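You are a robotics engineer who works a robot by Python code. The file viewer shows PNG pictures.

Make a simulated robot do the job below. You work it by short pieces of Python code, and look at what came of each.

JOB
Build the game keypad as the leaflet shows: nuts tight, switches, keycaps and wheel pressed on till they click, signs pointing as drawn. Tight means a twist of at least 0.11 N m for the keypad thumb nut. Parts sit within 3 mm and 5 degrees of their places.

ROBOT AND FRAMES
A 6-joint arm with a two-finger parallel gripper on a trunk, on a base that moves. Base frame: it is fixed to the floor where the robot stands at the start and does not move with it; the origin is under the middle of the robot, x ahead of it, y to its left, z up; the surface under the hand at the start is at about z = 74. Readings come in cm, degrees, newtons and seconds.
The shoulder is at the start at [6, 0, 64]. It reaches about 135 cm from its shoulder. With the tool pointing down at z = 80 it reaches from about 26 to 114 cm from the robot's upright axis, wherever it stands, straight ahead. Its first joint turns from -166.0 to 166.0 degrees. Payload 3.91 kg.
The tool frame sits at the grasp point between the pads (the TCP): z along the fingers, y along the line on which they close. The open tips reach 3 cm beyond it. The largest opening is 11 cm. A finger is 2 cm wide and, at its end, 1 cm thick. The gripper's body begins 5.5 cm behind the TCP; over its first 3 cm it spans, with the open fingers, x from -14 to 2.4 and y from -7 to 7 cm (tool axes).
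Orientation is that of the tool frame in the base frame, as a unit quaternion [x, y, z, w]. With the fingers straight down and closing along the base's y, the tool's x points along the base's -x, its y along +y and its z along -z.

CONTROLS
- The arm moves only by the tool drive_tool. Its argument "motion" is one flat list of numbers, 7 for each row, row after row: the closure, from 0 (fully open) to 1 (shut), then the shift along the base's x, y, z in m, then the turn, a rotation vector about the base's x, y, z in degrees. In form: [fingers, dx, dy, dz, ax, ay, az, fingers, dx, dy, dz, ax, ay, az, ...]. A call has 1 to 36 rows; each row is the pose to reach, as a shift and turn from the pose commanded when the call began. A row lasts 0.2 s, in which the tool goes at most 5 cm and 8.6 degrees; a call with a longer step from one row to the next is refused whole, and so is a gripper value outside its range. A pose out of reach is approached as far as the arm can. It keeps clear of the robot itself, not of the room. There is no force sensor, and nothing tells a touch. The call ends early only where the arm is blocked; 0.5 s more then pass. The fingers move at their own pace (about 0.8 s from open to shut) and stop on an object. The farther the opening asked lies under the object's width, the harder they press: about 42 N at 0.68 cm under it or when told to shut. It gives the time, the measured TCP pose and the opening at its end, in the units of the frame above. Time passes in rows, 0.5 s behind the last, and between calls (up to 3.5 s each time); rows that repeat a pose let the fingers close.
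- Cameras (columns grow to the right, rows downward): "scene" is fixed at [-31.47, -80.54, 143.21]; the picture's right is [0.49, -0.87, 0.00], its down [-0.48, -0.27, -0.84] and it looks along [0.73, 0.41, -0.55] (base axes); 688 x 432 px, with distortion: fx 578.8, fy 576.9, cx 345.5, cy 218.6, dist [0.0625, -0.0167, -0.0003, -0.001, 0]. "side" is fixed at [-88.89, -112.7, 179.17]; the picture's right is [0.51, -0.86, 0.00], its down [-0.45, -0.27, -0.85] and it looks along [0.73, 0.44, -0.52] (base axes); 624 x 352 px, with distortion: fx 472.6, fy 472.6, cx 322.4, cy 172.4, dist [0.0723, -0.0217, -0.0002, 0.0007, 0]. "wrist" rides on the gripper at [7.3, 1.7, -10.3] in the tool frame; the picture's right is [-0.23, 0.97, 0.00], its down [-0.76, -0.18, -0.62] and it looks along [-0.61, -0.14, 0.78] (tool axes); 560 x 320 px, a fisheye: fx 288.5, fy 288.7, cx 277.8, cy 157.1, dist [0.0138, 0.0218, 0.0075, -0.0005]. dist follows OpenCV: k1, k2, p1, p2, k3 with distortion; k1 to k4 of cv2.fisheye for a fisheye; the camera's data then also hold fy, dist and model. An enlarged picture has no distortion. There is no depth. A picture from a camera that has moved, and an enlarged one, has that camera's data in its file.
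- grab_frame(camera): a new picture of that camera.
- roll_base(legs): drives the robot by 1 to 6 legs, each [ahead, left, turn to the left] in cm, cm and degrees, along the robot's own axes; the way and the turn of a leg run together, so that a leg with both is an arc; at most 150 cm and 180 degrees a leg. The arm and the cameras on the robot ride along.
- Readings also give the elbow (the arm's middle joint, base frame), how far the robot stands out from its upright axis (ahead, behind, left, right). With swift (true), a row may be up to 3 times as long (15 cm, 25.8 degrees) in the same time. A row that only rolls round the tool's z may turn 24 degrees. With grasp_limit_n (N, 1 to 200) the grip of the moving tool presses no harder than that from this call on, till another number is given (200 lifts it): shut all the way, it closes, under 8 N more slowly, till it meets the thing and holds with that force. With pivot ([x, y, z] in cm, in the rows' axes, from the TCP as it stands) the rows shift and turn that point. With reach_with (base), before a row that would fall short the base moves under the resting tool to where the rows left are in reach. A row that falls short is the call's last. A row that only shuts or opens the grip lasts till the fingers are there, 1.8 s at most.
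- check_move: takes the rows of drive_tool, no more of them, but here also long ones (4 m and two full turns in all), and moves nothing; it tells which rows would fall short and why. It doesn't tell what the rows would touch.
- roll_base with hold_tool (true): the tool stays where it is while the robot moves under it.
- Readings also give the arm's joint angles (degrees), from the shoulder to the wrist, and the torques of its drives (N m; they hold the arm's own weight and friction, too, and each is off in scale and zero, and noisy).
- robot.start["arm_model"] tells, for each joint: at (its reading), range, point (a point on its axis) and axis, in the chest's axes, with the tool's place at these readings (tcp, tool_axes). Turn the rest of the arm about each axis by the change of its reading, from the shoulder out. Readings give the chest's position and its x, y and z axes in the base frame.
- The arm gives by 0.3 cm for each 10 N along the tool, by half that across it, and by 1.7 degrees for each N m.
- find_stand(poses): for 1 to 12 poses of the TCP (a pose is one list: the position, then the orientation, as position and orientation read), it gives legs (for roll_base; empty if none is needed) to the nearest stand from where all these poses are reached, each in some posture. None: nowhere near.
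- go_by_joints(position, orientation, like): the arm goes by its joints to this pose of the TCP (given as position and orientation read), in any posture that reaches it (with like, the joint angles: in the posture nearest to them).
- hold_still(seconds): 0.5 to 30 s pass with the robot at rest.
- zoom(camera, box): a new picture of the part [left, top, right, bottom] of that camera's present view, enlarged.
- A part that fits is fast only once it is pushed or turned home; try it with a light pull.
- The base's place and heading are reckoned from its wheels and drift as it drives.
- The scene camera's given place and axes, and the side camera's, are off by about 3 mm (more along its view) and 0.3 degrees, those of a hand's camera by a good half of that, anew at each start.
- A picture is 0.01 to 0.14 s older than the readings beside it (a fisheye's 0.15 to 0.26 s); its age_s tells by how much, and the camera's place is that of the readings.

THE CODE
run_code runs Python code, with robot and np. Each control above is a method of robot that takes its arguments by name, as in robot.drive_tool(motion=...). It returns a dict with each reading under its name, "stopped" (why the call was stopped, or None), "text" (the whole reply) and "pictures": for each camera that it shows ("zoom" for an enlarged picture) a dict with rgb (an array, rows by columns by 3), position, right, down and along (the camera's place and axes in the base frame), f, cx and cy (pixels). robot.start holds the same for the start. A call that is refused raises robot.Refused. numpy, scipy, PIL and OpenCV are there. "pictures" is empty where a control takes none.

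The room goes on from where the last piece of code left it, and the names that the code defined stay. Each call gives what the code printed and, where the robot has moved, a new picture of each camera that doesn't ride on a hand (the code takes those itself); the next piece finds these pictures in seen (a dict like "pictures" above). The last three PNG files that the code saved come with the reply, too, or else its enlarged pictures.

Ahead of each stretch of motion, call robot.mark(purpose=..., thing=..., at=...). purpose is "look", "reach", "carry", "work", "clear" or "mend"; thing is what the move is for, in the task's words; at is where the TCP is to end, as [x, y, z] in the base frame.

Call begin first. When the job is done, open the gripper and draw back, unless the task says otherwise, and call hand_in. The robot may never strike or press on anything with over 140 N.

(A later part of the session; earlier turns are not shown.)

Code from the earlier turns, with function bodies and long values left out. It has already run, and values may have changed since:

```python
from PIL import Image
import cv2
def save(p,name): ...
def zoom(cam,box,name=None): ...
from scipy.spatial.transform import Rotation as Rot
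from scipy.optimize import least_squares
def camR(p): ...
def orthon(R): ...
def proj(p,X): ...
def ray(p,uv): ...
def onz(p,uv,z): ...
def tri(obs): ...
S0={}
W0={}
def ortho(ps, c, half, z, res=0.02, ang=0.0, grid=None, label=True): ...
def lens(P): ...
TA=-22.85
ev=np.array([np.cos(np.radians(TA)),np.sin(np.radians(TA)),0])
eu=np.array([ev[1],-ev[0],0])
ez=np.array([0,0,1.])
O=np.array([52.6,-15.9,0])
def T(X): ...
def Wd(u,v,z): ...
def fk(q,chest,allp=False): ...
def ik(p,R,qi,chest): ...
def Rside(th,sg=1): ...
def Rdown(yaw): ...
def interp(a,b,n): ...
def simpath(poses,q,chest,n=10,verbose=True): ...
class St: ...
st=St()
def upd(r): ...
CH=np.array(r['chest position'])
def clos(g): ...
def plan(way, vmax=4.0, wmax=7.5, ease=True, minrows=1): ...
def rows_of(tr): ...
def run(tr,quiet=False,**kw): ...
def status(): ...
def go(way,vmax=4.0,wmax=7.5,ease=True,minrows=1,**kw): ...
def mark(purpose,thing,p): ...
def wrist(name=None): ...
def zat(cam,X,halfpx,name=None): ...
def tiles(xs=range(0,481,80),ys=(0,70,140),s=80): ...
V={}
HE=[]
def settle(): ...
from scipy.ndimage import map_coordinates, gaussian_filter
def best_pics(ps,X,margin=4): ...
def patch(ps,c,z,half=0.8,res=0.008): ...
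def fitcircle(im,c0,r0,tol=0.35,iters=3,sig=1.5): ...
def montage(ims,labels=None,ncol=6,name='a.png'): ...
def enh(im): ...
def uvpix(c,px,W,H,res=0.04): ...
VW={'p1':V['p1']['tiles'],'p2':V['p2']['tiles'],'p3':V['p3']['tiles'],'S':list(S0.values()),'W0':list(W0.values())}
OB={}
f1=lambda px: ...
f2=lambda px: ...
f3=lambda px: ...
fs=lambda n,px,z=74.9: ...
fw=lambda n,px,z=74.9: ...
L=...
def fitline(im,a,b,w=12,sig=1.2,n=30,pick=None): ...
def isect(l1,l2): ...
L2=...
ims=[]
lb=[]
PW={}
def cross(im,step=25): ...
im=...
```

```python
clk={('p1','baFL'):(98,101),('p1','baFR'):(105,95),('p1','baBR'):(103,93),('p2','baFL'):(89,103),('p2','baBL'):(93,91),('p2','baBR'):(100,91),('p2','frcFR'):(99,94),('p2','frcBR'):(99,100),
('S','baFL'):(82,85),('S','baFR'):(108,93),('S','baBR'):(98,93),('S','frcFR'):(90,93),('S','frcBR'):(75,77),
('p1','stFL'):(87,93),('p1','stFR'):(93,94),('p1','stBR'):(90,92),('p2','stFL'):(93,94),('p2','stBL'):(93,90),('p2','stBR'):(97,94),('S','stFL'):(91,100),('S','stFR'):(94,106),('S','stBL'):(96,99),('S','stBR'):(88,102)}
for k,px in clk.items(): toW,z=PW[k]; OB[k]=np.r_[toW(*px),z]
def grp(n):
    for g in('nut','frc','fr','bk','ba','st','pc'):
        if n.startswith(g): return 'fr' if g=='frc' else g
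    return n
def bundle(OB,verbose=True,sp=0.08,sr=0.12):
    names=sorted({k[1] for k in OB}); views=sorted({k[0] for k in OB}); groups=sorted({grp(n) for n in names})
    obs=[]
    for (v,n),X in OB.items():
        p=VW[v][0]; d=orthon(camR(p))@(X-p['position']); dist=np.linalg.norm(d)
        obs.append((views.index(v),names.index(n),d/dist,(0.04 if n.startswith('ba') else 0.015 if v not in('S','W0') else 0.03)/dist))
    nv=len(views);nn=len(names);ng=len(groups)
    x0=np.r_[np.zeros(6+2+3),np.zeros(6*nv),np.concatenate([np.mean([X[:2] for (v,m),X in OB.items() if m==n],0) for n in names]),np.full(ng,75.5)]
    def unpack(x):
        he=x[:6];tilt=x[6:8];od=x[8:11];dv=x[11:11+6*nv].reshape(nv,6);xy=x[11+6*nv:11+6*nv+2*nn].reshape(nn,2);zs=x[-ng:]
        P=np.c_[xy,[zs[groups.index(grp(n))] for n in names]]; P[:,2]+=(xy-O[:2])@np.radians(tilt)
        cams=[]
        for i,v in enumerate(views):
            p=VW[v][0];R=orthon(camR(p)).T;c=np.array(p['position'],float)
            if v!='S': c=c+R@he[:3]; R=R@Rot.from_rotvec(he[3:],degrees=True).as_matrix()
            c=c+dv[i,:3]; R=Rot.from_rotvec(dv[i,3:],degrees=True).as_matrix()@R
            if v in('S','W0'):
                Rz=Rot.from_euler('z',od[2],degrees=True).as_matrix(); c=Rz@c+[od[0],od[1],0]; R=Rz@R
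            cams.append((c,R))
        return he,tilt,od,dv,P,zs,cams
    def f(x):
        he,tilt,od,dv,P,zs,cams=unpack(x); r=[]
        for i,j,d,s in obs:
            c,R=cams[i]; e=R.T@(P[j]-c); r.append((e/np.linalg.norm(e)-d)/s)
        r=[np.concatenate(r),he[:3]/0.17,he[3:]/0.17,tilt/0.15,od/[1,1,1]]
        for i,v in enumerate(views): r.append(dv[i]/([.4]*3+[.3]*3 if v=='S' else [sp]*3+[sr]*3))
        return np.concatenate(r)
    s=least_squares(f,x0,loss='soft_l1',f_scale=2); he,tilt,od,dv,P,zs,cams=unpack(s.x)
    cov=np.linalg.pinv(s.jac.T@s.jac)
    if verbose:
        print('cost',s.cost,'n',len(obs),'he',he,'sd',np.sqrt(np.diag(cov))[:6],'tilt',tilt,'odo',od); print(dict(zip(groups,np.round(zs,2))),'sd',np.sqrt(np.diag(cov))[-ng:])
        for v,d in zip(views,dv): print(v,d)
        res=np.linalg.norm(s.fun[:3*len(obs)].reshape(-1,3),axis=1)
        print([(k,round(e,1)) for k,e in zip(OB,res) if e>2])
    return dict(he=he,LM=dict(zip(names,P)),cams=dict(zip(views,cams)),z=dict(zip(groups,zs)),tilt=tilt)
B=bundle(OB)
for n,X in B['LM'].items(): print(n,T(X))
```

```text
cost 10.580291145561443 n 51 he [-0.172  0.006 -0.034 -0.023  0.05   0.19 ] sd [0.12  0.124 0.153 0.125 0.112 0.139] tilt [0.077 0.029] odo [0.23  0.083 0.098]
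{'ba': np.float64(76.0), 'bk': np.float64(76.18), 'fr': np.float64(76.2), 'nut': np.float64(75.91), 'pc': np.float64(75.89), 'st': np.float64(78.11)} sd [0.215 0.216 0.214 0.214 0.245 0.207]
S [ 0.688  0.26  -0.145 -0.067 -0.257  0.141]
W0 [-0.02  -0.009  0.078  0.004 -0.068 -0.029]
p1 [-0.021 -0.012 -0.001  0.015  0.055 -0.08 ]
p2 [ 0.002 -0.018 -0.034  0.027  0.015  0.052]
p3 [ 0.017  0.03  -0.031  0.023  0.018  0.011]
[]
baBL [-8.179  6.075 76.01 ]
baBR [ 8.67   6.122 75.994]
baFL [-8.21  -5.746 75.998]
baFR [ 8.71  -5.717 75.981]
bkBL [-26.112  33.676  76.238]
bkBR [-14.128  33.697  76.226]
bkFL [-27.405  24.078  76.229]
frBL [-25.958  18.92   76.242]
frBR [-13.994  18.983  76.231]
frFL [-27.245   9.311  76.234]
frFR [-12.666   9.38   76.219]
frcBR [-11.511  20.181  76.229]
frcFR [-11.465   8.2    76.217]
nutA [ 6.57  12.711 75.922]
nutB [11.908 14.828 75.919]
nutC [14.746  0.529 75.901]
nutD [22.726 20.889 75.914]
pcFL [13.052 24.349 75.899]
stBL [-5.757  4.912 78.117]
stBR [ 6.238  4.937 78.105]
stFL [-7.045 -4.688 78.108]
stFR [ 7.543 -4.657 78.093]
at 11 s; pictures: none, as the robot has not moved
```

```python
def setcam(p,c,R):
    q=dict(p); q['position']=np.array(c); q['right'],q['down'],q['along']=R[:,0].copy(),R[:,1].copy(),R[:,2].copy(); return q
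def fixv(v): return [setcam(p,*B['cams'][v]) for p in VW[v]]
def fixw(p):
    R=orthon(camR(p)).T; he=B['he']; return setcam(p,p['position']+R@he[:3],R@Rot.from_rotvec(he[3:],degrees=True).as_matrix())
def fixs(p): return setcam(p,*B['cams']['S'])
fa=zoom('wrist',[200,85,270,155],'a.png'); fb=zoom('wrist',[295,70,365,140],'b.png')
ims=[]
for v,c in(('p2',Wd(-13,9,0)),('p3',Wd(-26,22,0)),('p2',Wd(5.5,23,0))):
    im,_,_=ortho(fixv(v),c,2.0,76.22,res=0.008,ang=TA); ims.append(cross(enh(im),50))
ims.append(cross(enh(ortho(fixv('p3'),Wd(-25,17,0),2.0,76.22,res=0.008,ang=TA)[0]),50))
montage(ims,None,2,'c.png')
for v in ('p2','p3'): print(T(B['cams'][v][0]))
```

```text
[  2.384  -7.027 103.716]
[-11.691   9.108  96.304]
at 11 s; pictures: a.png, b.png, c.png
```

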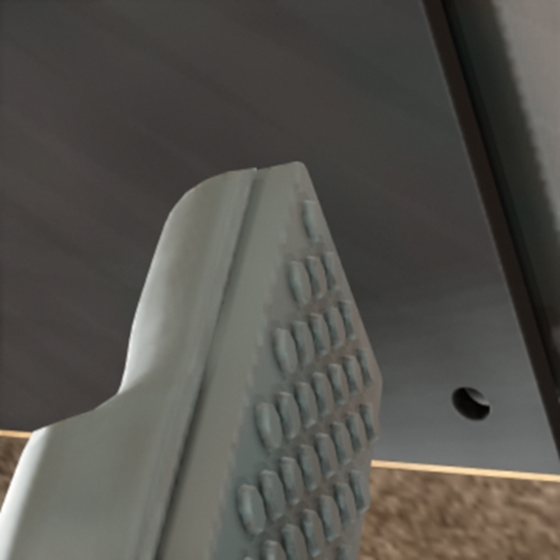

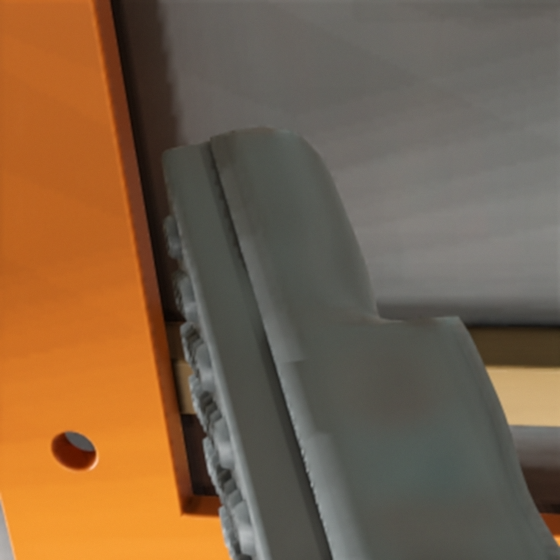

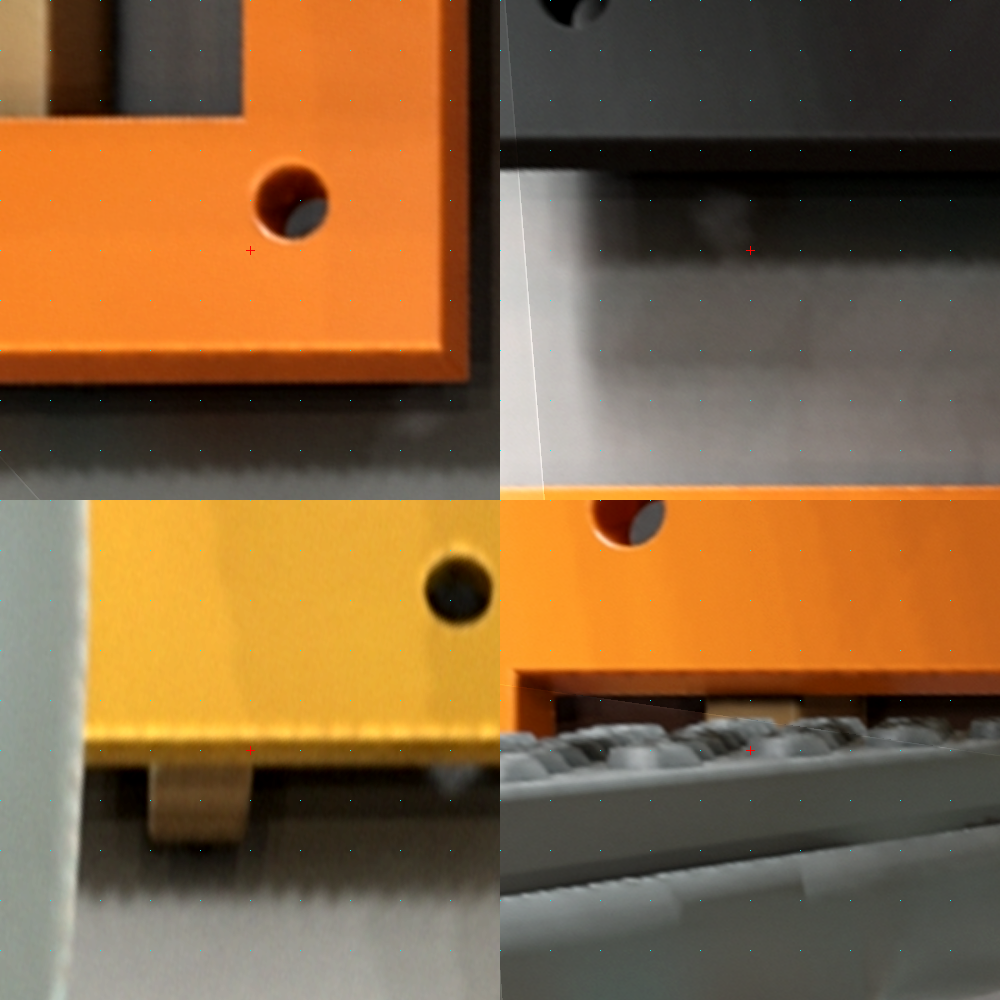

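```python
Rct=orthon(sum(h[1] for h in HE)); pct=np.array([7.28,1.67,-10.33])
def toolcam(p,pc=None,Rc=None):
    he=B['he']
    if pc is None: pc=pct+Rct@he[:3]
    if Rc is None: Rc=Rct@Rot.from_rotvec(he[3:],degrees=True).as_matrix()
    return setcam(p,pc,Rc)
print(toolcam(fa)['position'])
def tipc(g): return {'LA':[1,-g/2,3],'LB':[-1,-g/2,3],'RA':[1,g/2,3],'RB':[-1,g/2,3]}
ims=[];lb=[];FP={}
for v,g in(('p2',10.99),('p3',4.0)):
    for n,X in tipc(g).items():
        ps=[toolcam(p) for p in VW[v]]; p=best_pics(ps,np.array(X))[-1]; uv=proj(p,X)
        x0,y0=np.round(uv).astype(int)-50
        im=cv2.warpAffine(np.ascontiguousarray(p['rgb']).astype(np.uint8),np.array([[3,0,-3*x0],[0,3,-3*y0]],float),(300,300),flags=cv2.INTER_CUBIC)
        FP[v,n]=(p,x0,y0,X); ims.append(cross(enh(im),30)); lb.append(v+n)
montage(ims,lb,4)
```

```text
[  7.335   1.506 -10.361]
at 11 s; pictures: a.png
```

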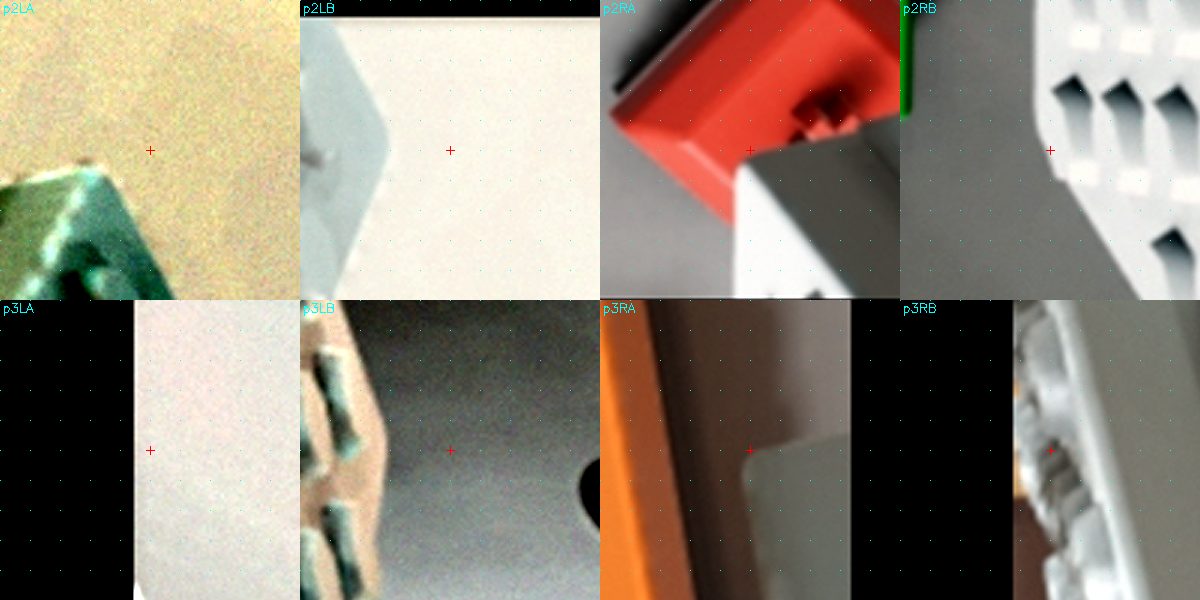

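```python
PC=np.array([7.335,1.61,-10.36]); RC=Rct@Rot.from_rotvec(B['he'][3:],degrees=True).as_matrix()
B['he'][:3]=Rct.T@(PC-pct)
def tool_of(c,R):
    Rt=R@RC.T; return c-Rt@PC,Rt
LM=dict(B['LM'])
def camnow():
    p=fixw(st.wf); return p['position'],orthon(camR(p)).T
def wz(X,half=24,cam=None):
    cam=cam or camnow(); uv=proj(setcam(st.wf,*cam),X)
    cx=np.clip(uv[0],half,560-half); cy=np.clip(uv[1],half,320-half)
    return setcam(zoom('wrist',np.round([cx-half,cy-half,cx+half,cy+half])),*cam)
def solvecam(obs,c0,R0_,sp=0.12,sr=0.12):
    # obs: (X world, direction in camera frame, sigma cm)
    def f(x):
        R=Rot.from_rotvec(x[3:],degrees=True).as_matrix()@R0_; r=[x[:3]/sp,x[3:]/sr]
        for X,d,s in obs:
            e=R.T@(X-c0-x[:3]); n=np.linalg.norm(e); r.append((e/n-d)*n/s)
        return np.concatenate(r)
    s=least_squares(f,np.zeros(6),loss='soft_l1',f_scale=2); x=s.x
    print('cam corr',x,'res',np.linalg.norm(s.fun[6:].reshape(-1,3),axis=1))
    return c0+x[:3],Rot.from_rotvec(x[3:],degrees=True).as_matrix()@R0_
def dirof(cam,X): d=cam[1].T@(X-cam[0]); return d/np.linalg.norm(d)
def locate(names,name='c.png',r0=0.29):
    cam=camnow(); obs=[];ims=[];lb=[]
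    for n in names:
        X=LM[n]; uv=proj(setcam(st.wf,*cam),X)
        if not(5<uv[0]<555 and 5<uv[1]<315): print(n,'out of view'); continue
        im,toW,toI=patch(wz(X,30),X,X[2]); 
        g=gaussian_filter(im.astype(float).sum(-1),14); sub=g[55:145,55:145]; j=np.unravel_index(sub.argmin(),sub.shape)
        cc,rr,e=fitcircle(im,(j[1]+55,j[0]+55),r0/0.008,tol=0.5,iters=4)
        ok=abs(rr*0.008-r0)<0.035 and e<1.0
        if ok: obs.append((X,dirof(cam,np.r_[toW(*cc),X[2]]),0.015))
        im=enh(im); cv2.circle(im,(int(cc[0]*16),int(cc[1]*16)),int(abs(rr)*16),(255,0,0),1,cv2.LINE_AA,4); ims.append(im); lb.append(f'{n} r{rr*0.008:.3f} {ok}')
    if ims: montage(ims,lb,len(ims),name)
    if obs: cam=solvecam(obs,*cam)
    setloc(cam); return cam
def setloc(cam):
    st.cam=cam; st.ap,st.aR=tool_of(*cam); st.off=st.ap-st.cp; st.roff=Rot.from_matrix(st.aR@st.cR.T).as_rotvec(degrees=True)
    print('actual tcp',T(st.ap),'off uvz',np.array([st.off@eu,st.off@ev,st.off[2]]),'rot off uvz',np.array([st.roff@eu,st.roff@ev,st.roff[2]]))
setloc(B['cams']['p3'])
def cmd(p,R,g): return (np.asarray(p)-st.off,Rot.from_rotvec(-st.roff,degrees=True).as_matrix()@R,g)
def lowtip(u,v,z,th,g):
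    R=Rside(th,-1); return cmd(Wd(u,v,z)-3*R[:,2]-g/2*R[:,1],R,g)
UB=-20.12
mark('reach','black sheet',lowtip(UB,23.3,75.5,55,1.8)[0])
go([lowtip(UB,22.1,77.4,55,1.8)],vmax=3)
settle(); status(); save(st.wf,'a.png')
locate(['bkFL','bkBL','frBL','frFL'])
print('low tip',T(st.ap+st.aR@[0,0.9,3]))
zoom('wrist',[200,40,350,190],'b.png')
```

```text
actual tcp [-19.012  14.761  87.463] off uvz [-0.012 -0.239  0.463] rot off uvz [-0.067 -0.197  0.165]
t 12.8 tcp [-20.242  20.867  80.19 ] err [-0.133 -0.488  0.279] rot err [-0.045  0.102  0.132] gap 1.79 q [ -6.2  28.   84.5 -26.3  38.7 -44.3] tq [  1.05 -43.94 -13.05   0.11  -0.89   0.03]
t 13.3 tcp [-20.246  20.877  80.15 ] err [-0.137 -0.479  0.239] rot err [-0.045  0.102  0.132] gap 1.79 q [ -6.2  28.   84.6 -26.4  38.7 -44.3] tq [  0.88 -44.52 -13.3    0.08  -0.81   0.08]
cam corr [ 0.073 -0.112  0.091 -0.027 -0.074 -0.027] res [0.203 0.272]
actual tcp [-20.217  20.894  80.274] off uvz [-0.109 -0.461  0.363] rot off uvz [-0.081 -0.128  0.124]
low tip [-20.22   21.877  77.3  ]
at 13 s; pictures: scene, side, a.png, c.png, b.png
```

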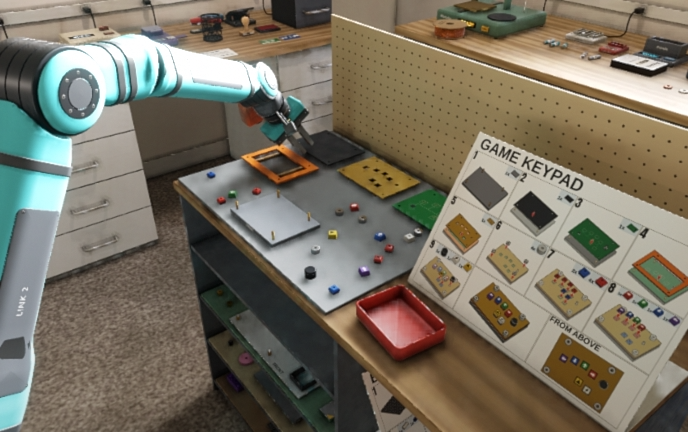

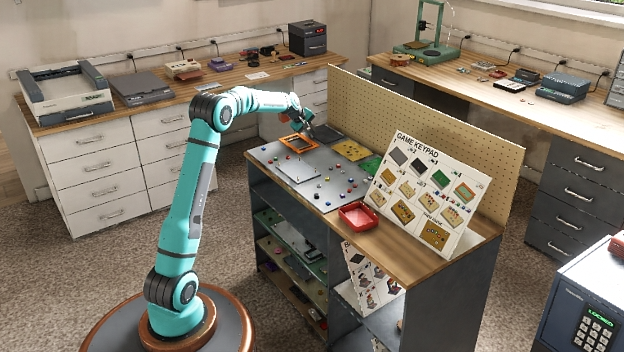

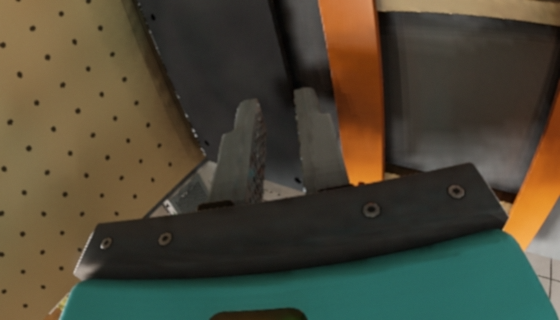

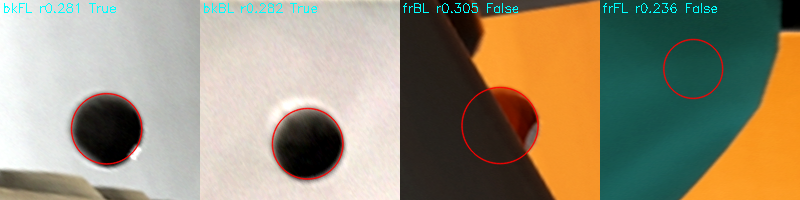

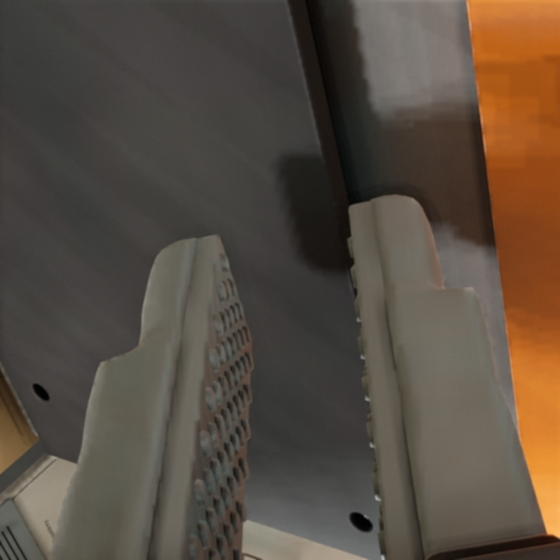

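```python
go([lowtip(UB,22.5,76.2,55,1.8),lowtip(UB,22.6,75.55,55,1.8)],vmax=0.6)
settle(); status()
off0=st.off.copy(); roff0=st.roff.copy()
locate(['bkFL','bkBL','bkBR'])
print('low tip',T(st.ap+st.aR@[0,0.9,3]))
zoom('wrist',[235,55,335,155],'b.png')
```

```text
t 14.6 tcp [-20.117  21.679  78.47 ] err [-0.106 -0.398  0.309] rot err [0.024 0.089 0.091] gap 1.78 q [ -5.8  29.2  84.4 -26.8  37.5 -44. ] tq [  0.59 -44.96 -12.74   0.21  -0.78   0.11]
t 15.1 tcp [-20.109  21.661  78.46 ] err [-0.098 -0.417  0.299] rot err [0.024 0.089 0.091] gap 1.75 q [ -5.9  29.2  84.4 -26.9  37.5 -43.9] tq [  0.71 -43.52 -12.62   0.13  -0.51   0.07]
cam corr [ 0.006 -0.166  0.054  0.018 -0.038 -0.078] res [0.306 0.243]
actual tcp [-20.062  21.846  78.57 ] off uvz [-0.051 -0.232  0.409] rot off uvz [ 0.057 -0.03   0.174]
low tip [-20.068  22.836  75.599]
at 15 s; pictures: scene, side, c.png, b.png
```

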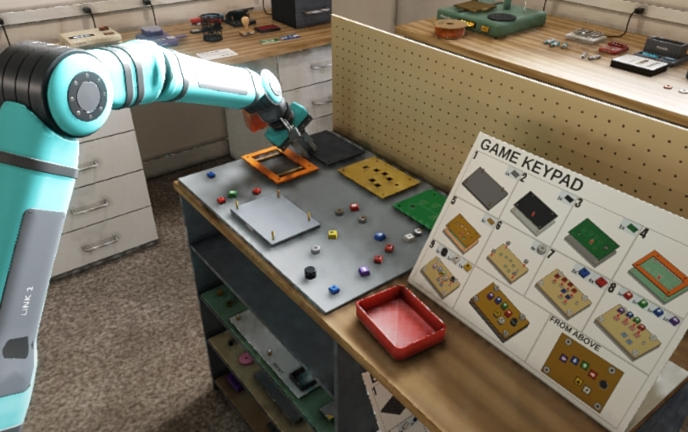

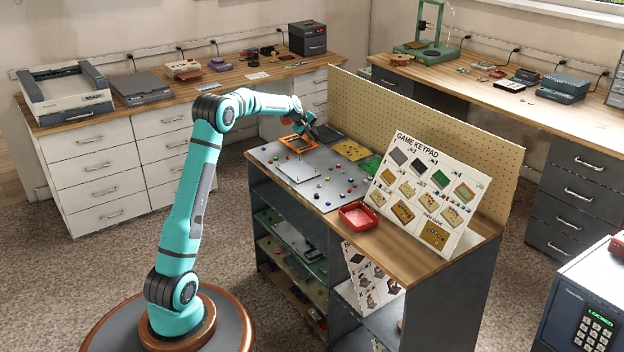

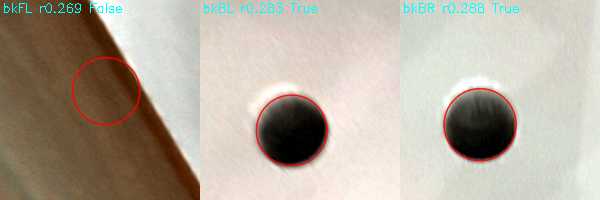

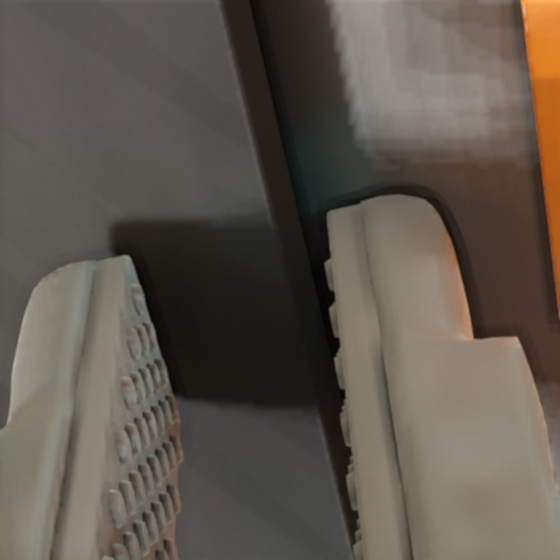

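```python
p0=st.cp.copy()
go([(p0+0.65*ev-0.04*ez,st.cR,1.8)],vmax=0.3,minrows=3)
wrist(); zoom('wrist',[235,55,335,155],'a.png')
run([(st.cp,st.cR,0.0)]*4,grasp_limit_n=8)
wrist(); zoom('wrist',[235,55,335,155],'b.png')
zat('scene',Wd(-20,27,76),50,'c.png')
```

```text
t 16.3 tcp [-19.98  22.28  78.52] err [ 0.032 -0.448  0.399] rot err [0.084 0.259 0.021] gap 1.82 q [ -5.7  29.8  83.5 -26.2  38.1 -44.7] tq [  1.78 -41.66 -13.27  -0.13  -1.16   0.16]
t 22.0 tcp [-20.213  22.421  78.41 ] err [-0.201 -0.307  0.289] rot err [-0.078 -0.152 -0.01 ] gap 1.01 q [ -5.7  29.7  83.7 -27.1  37.5 -43.8] tq [  1.17 -45.13 -12.88   0.08  -0.78   0.09]
at 24 s; pictures: scene, side, a.png, b.png, c.png
```

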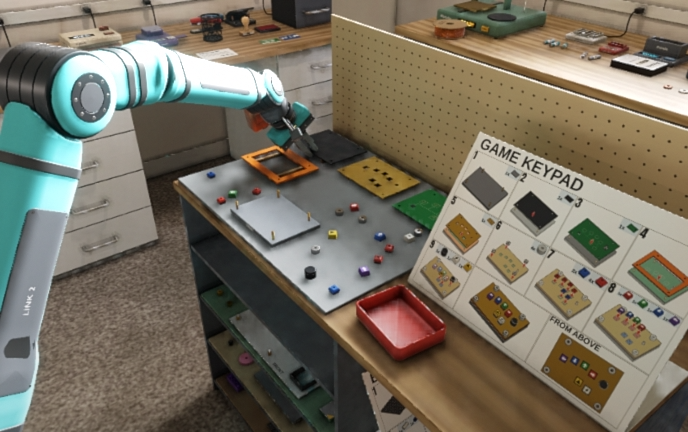

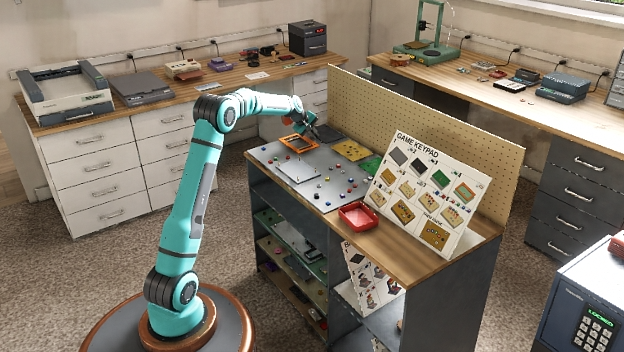

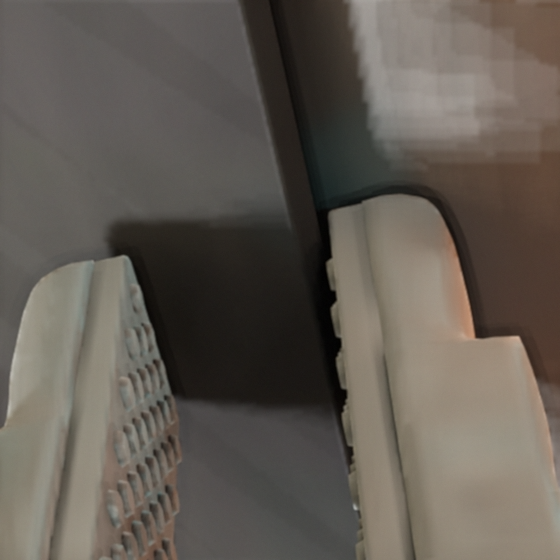

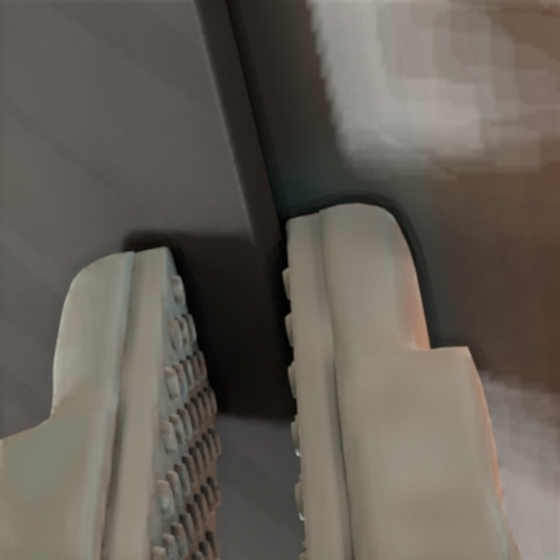

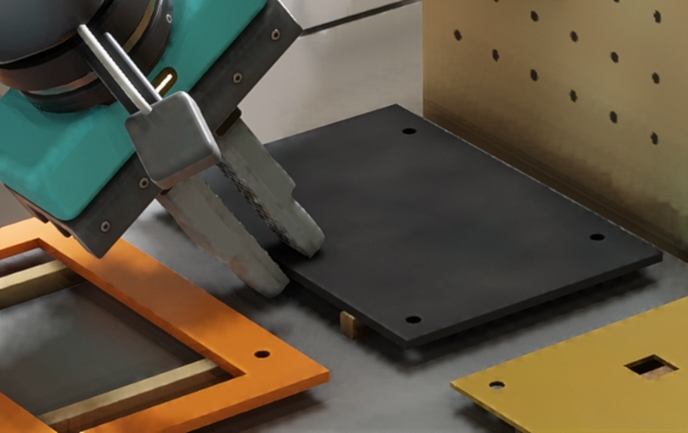

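```python
pS=st.cp.copy()
mark('work','black sheet',pS+9.7*ez+3.1*ev)
go([(pS+3.5*ez,st.cR,0)],vmax=0.8)
wrist(); zoom('wrist',[235,55,335,155],'b.png')
zat('scene',Wd(-20,27,78),50,'c.png')
```

```text
t 26.4 tcp [-20.008  22.528  81.88 ] err [ 0.003 -0.199  0.259] rot err [ 0.013 -0.092  0.009] gap 0.62 q [ -5.5  28.7  81.5 -24.9  40.4 -46.7] tq [  1.14 -44.75 -13.47   0.07  -0.69   0.13]
at 26 s; pictures: scene, side, b.png, c.png
```

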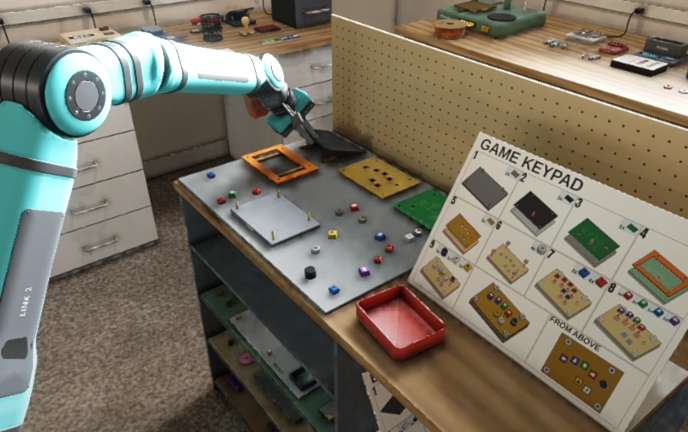

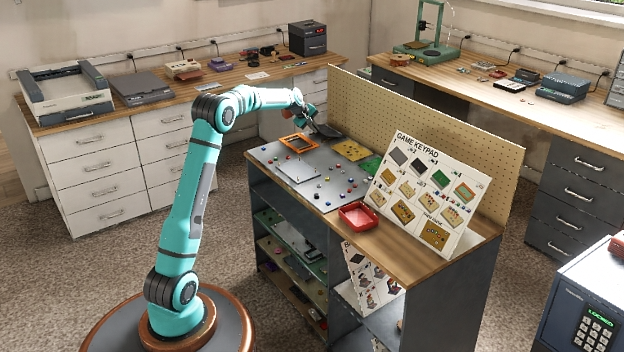

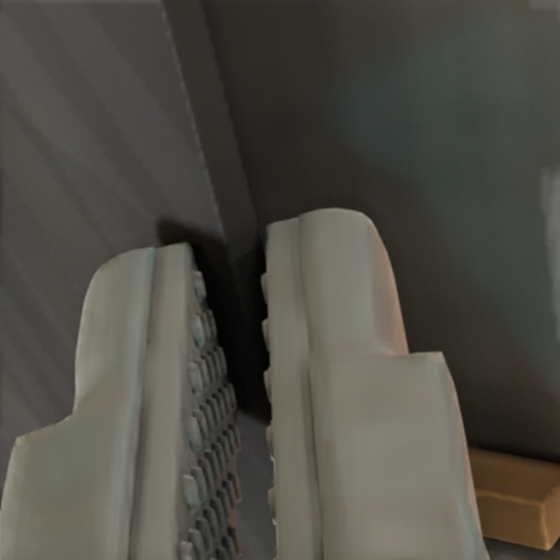

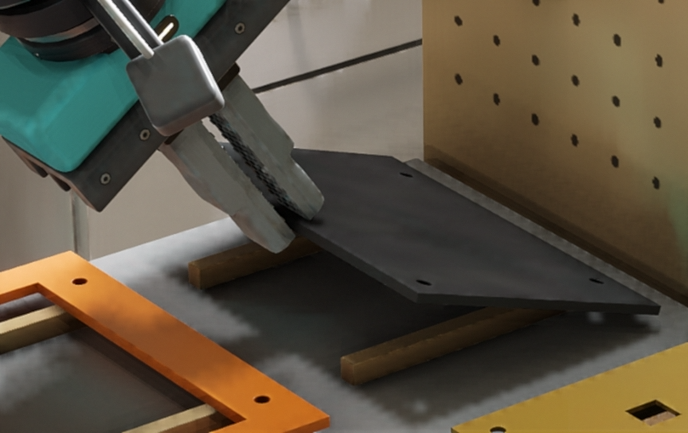

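```python
st.off=-0.05*eu-0.28*ev+0.33*ez; st.roff=np.array([0,0,0.1])
E0=T(st.cp+st.off+st.cR@[0,0.31,2.78]); print(E0)
def edgepose(gam,Bv,th,g,dep=0.22):
    R=Rside(th,-1); E=Wd(UB,Bv-12*np.cos(np.radians(gam)),75.8+12*np.sin(np.radians(gam)))
    return cmd(E-(3-dep)*R[:,2]-g/2*R[:,1],R,0)
way=[edgepose(28,34.4,56,0.55),edgepose(40,33.8,60,0.48),edgepose(52,33.3,65,0.44),edgepose(62,33.1,70,0.42),edgepose(69,33.0,73,0.4)]
mark('work','black sheet',way[-1][0])
go(way,vmax=1.2,wmax=4)
wrist(); zoom('wrist',[235,55,335,155],'b.png')
zat('scene',Wd(-20,29,82),60,'c.png')
```

```text
[-20.064  23.792  79.498]
t 28.9 tcp [-20.136  28.161  89.6  ] err [-0.066 -0.197  0.21 ] rot err [0.219 0.111 0.129] gap 0.35 q [ -2.4  39.   52.9  -7.3  72.5 -63.6] tq [  1.65 -50.79 -13.47   0.26  -0.56   0.07]
at 29 s; pictures: scene, side, b.png, c.png
```

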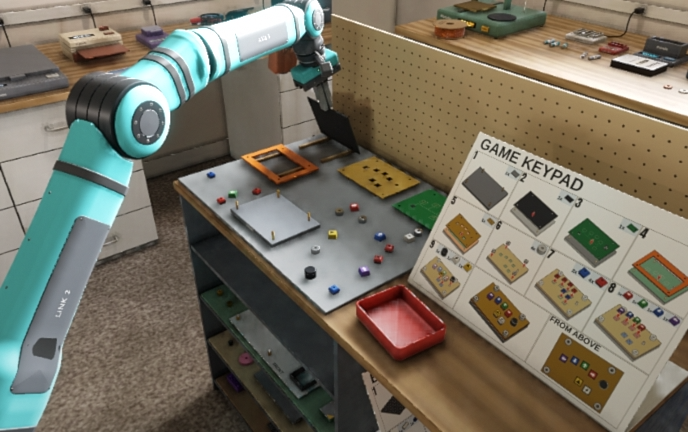

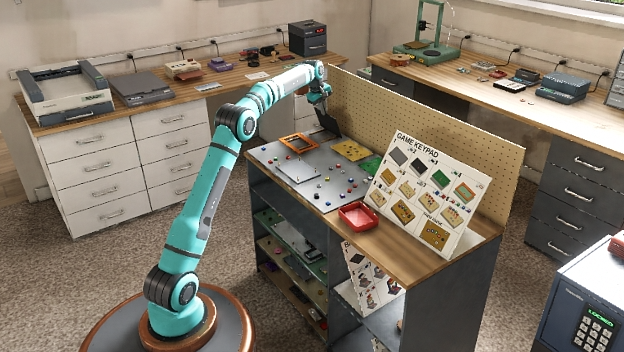

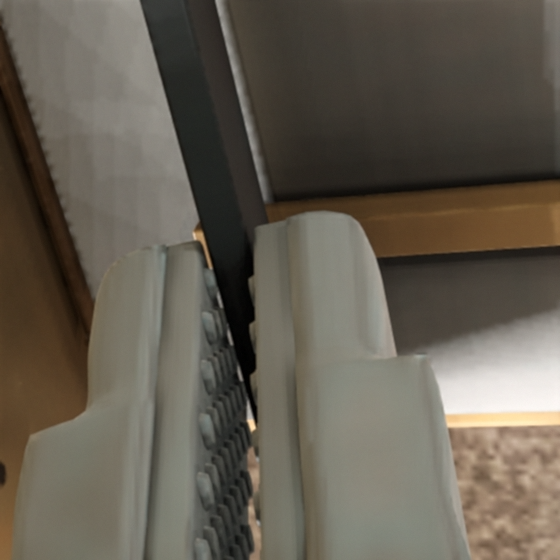

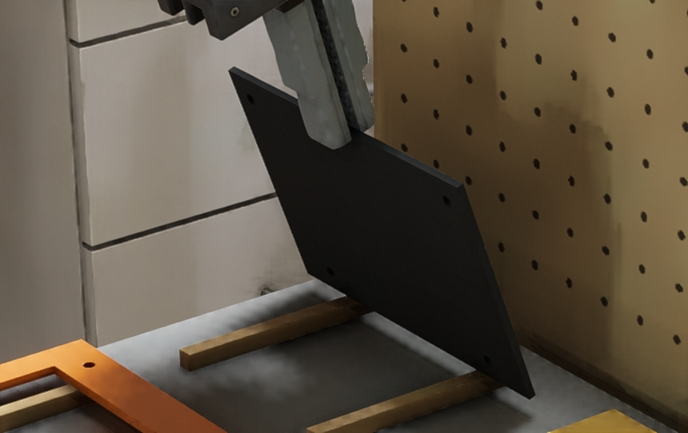

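```python
zt=st.cR[:,2].copy(); p0=st.cp.copy(); R1=st.cR.copy()
R2=Rot.from_rotvec(2*eu,degrees=True).as_matrix()@R1
print(np.degrees(np.arcsin(-R2[2,2])))
d=np.cos(np.radians(70))*ev-np.sin(np.radians(70))*ez
tip0=p0+3*zt
tr=[(p0+0.12*d,R1,0),(p0+0.2*d,R1,0),(p0+0.22*d,R1,0.75)]
for s in np.linspace(0,1,6)[1:]:
    R=Rot.from_rotvec(2*s*eu,degrees=True).as_matrix()@R1; tr.append((tip0+(0.22+1.85*s)*d-3*R[:,2],R,0.75))
mark('reach','black sheet',tr[-1][0])
run(tr)
run([(st.cp,st.cR,0)]*2,grasp_limit_n=200)
wrist(); zoom('wrist',[235,55,335,155],'b.png')
zat('scene',Wd(-20,29,82),60,'c.png')
```

```text
71.00000273501607
t 30.9 tcp [-20.129  28.815  87.54 ] err [-0.059 -0.152  0.128] rot err [0.01  0.06  0.199] gap 0.75 q [ -2.4  38.7  55.9  -8.6  68.  -62.8] tq [  0.89 -52.28 -14.29   0.29  -0.65   0.05]
t 31.7 tcp [-20.134  28.802  87.57 ] err [-0.064 -0.165  0.158] rot err [-0.205 -0.399 -0.062] gap 0.27 q [ -2.5  38.5  56.1  -8.9  67.6 -62.6] tq [ -0.5  -50.67 -12.68   0.6   -0.06  -0.02]
at 32 s; pictures: scene, side, b.png, c.png
```

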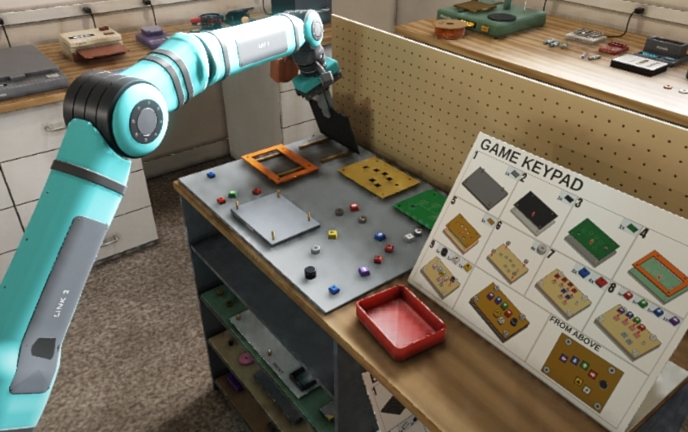

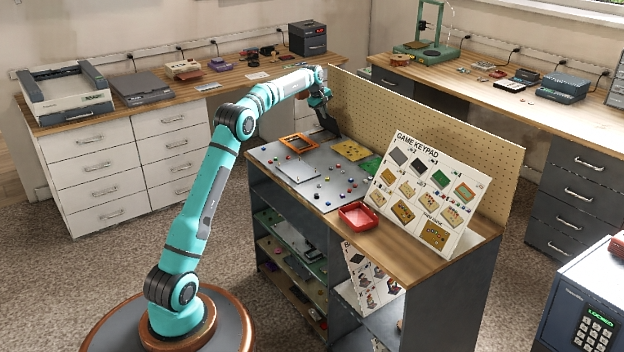

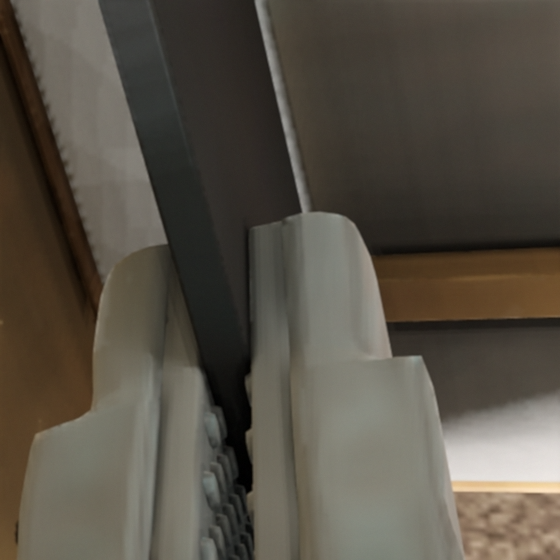

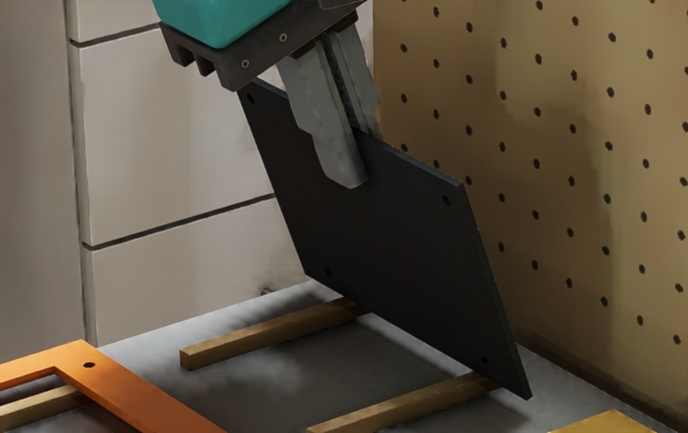

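```python
st.off=-0.07*eu-0.2*ev+0.25*ez
UC,VC=0.245,0.125
way=[cmd(Wd(-20,26.5,91.5),Rside(66,-1),0),cmd(Wd(-12,9,93),Rside(35,-1),0),cmd(Wd(-2,-5.5,87.5),Rside(5,-1),0),cmd(Wd(UC,-6.68,84),Rside(0,-1),0),cmd(Wd(UC,-6.68,80.3),Rside(0,-1),0)]
simpath([(w[0],w[1]) for w in way],st.q.copy(),CH)
tr=plan(way,vmax=3,wmax=5); print(len(tr))
print(robot.check_move(motion=rows_of(tr))['text'])
```

```text
[ -3.  35.  59. -11.  64. -61.] err 0.0 maxstep 0 
[ -7.   9. 104. -58.  28. -17.] err 0.0 maxstep 8 
[  -7.   -2.  135. -137.   47.   60.] err 0.0 maxstep 11 
[  -6.    0.  140. -145.   56.   69.] err 0.0 maxstep 1 
[  -6.    4.  142. -147.   60.   72.] err 0.0 maxstep 0 
18
every row is in reach
at 32 s; pictures: scene, side
```

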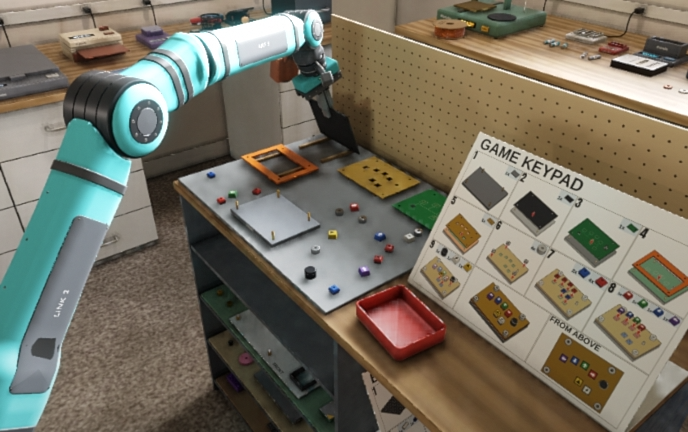

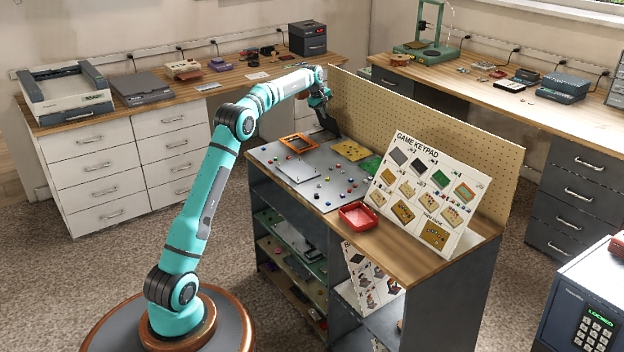

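```python
mark('carry','black sheet',Wd(UC,-6.68,77.4))
run(tr)
settle(); status(); save(st.wf,'a.png')
zoom('wrist',[200,0,380,180],'b.png')
SB=zat('scene',Wd(0,-1,78),57,'c.png')
```

```text
t 35.9 tcp [ 0.194 -6.82  80.5  ] err [-0.121 -0.34   0.45 ] rot err [-0.224  0.338 -0.052] gap 0.27 q [  -6.     2.9  142.1 -145.9   59.7   71. ] tq [  1.26 -19.01  -9.48  -0.09   1.26   0.13]
t 36.4 tcp [ 0.192 -6.842 80.45 ] err [-0.123 -0.362  0.4  ] rot err [-0.224  0.338 -0.052] gap 0.27 q [  -6.     2.9  142.1 -145.9   59.7   71. ] tq [  0.75 -20.35  -9.89   0.01   1.18   0.27]
at 36 s; pictures: scene, side, a.png, b.png, c.png
```

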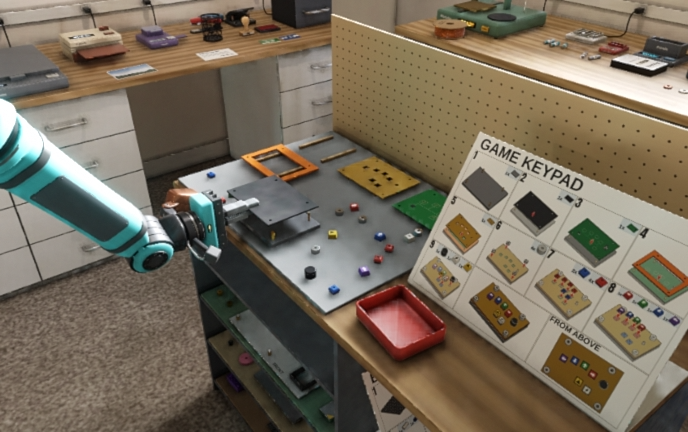

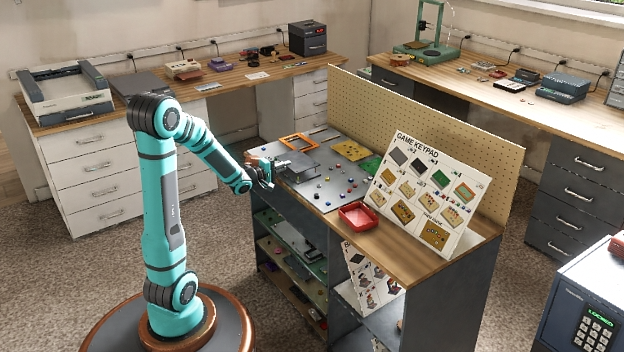

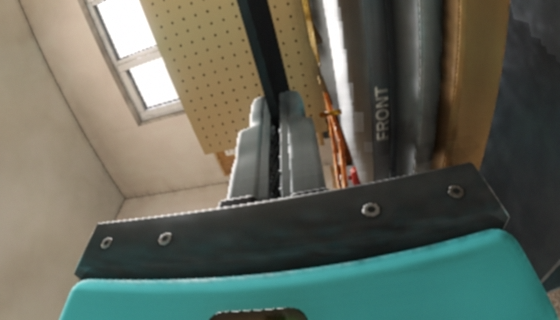

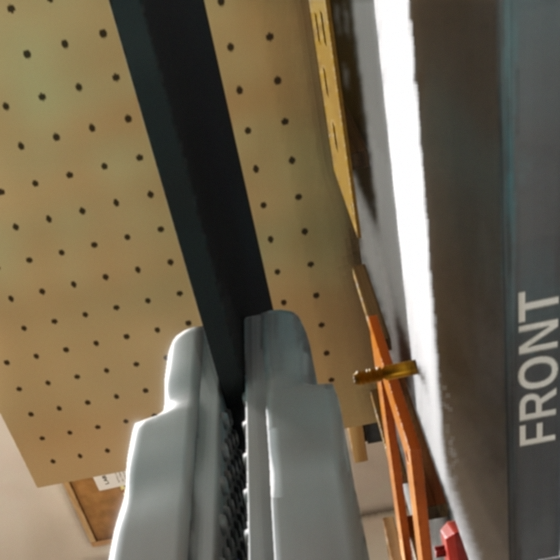

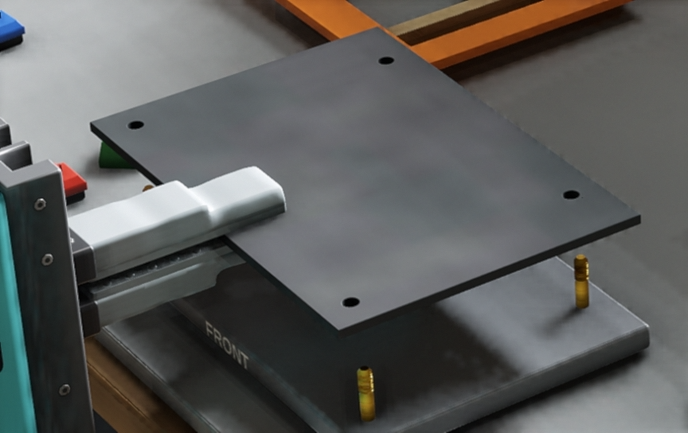

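```python
HOLE={'FL':(-7.3,-4.8),'FR':(7.3,-4.8),'BL':(-6,4.8),'BR':(6,4.8)}
RT=np.c_[eu,ev,ez]
def edgepts(p,A,Bb,w=10,n=24,sig=1.0,sign=0):
    # image points of the strongest edge near the projected segment A-B
    f=gaussian_filter(np.asarray(p['rgb'],float),(sig,sig,0)); h,wd=f.shape[:2]
    C=proj(p,np.linspace(A,Bb,n)); d=C[-1]-C[0]; d/=np.linalg.norm(d); nn=np.array([-d[1],d[0]]); rs=np.arange(-w,w+.01,0.25)
    C=C[(C[:,0]>w+2)&(C[:,0]<wd-w-3)&(C[:,1]>w+2)&(C[:,1]<h-w-3)]
    if len(C)==0: return np.zeros((0,2))
    xs=C[:,0:1]+rs*nn[0]; ys=C[:,1:2]+rs*nn[1]
    pr=np.stack([map_coordinates(f[...,k],[ys,xs],order=1,mode='nearest') for k in range(3)],-1)
    g=np.linalg.norm(np.gradient(pr,axis=1),axis=-1); j=g.argmax(1)
    return C+rs[j][:,None]*nn
def show(p,pts=[],segs=[],name='a.png',scale=1):
    im=np.ascontiguousarray(p['rgb']).astype(np.uint8).copy()
    if scale!=1: im=cv2.resize(im,None,fx=scale,fy=scale,interpolation=cv2.INTER_CUBIC)
    S=lambda q:tuple(np.round(((np.asarray(q)+.5)*scale-.5)*16).astype(int))
    for A,Bb in segs:
        uv=proj(p,np.array([A,Bb])); cv2.line(im,S(uv[0]),S(uv[1]),(0,255,0),1,cv2.LINE_AA,4)
    for q in pts: cv2.circle(im,S(q),24,(255,0,255),-1,cv2.LINE_AA,4)
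    if name: Image.fromarray(im).save(name)
    return im
def scene_holes(sp,z,guess,r0=0.28):
    out={};ims=[]
    for n,px in guess.items():
        c=onz(sp,px,z); im,toW,toI=patch(sp,c,z); cc,rr,e=fitcircle(im,(100,100),r0/0.008); out[n]=np.r_[toW(*cc),z]
        im=enh(im); cv2.circle(im,(int(cc[0]*16),int(cc[1]*16)),int(rr*16),(255,0,0),1,cv2.LINE_AA,4); ims.append(im)
    montage(ims,list(guess),4,'c.png'); return out
sp=fixs(SB)
H4=scene_holes(sp,80.6,{'FL':(136,125),'FR':(351,302),'BL':(386,61),'BR':(571,194)})
for n in H4: print(n,T(H4[n]),T(H4[n]-LM['st'+n])-T(O*0)+0 if False else T(H4[n])-T(LM['st'+n]))
cam=camnow(); print(T(cam[0]))
wa=setcam(zoom('wrist',[225,0,335,110]),*cam); wb=setcam(zoom('wrist',[300,85,360,145]),*cam); wc=setcam(zoom('wrist',[320,0,500,180]),*cam)
zt_=80.6
show(wa,segs=[(Wd(1.5,VC-6,zt_),Wd(8,VC-6,zt_)),(Wd(-8,VC+6,zt_-.4),Wd(8,VC+6,zt_-.4)),(Wd(1.5,VC-6,zt_-.4),Wd(8,VC-6,zt_-.4))],name='a.png')
X=LM['stBL']; i1=show(wb,segs=[(X,X-2.11*ez),(X-.16*eu,X+.16*eu)],name=None)
i2=show(wc,segs=[(LM['baFL'],LM['baFR']),(LM['baBL'],LM['baBR']),(LM['baFL']-ez,LM['baFR']-ez),(LM['stFL'],LM['stFL']-2.1*ez)],name=None)
montage([i1,i2],None,2,'b.png')
```

```text
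FL [-7.287 -4.823 80.6  ] [-0.243 -0.136  2.492]
FR [ 7.201 -4.783 80.6  ] [-0.342 -0.126  2.507]
BL [-5.874  4.731 80.6  ] [-0.117 -0.181  2.483]
BR [ 6.022  4.783 80.6  ] [-0.215 -0.154  2.495]
[  7.514 -16.984  78.941]
at 36 s; pictures: c.png, a.png, b.png
```

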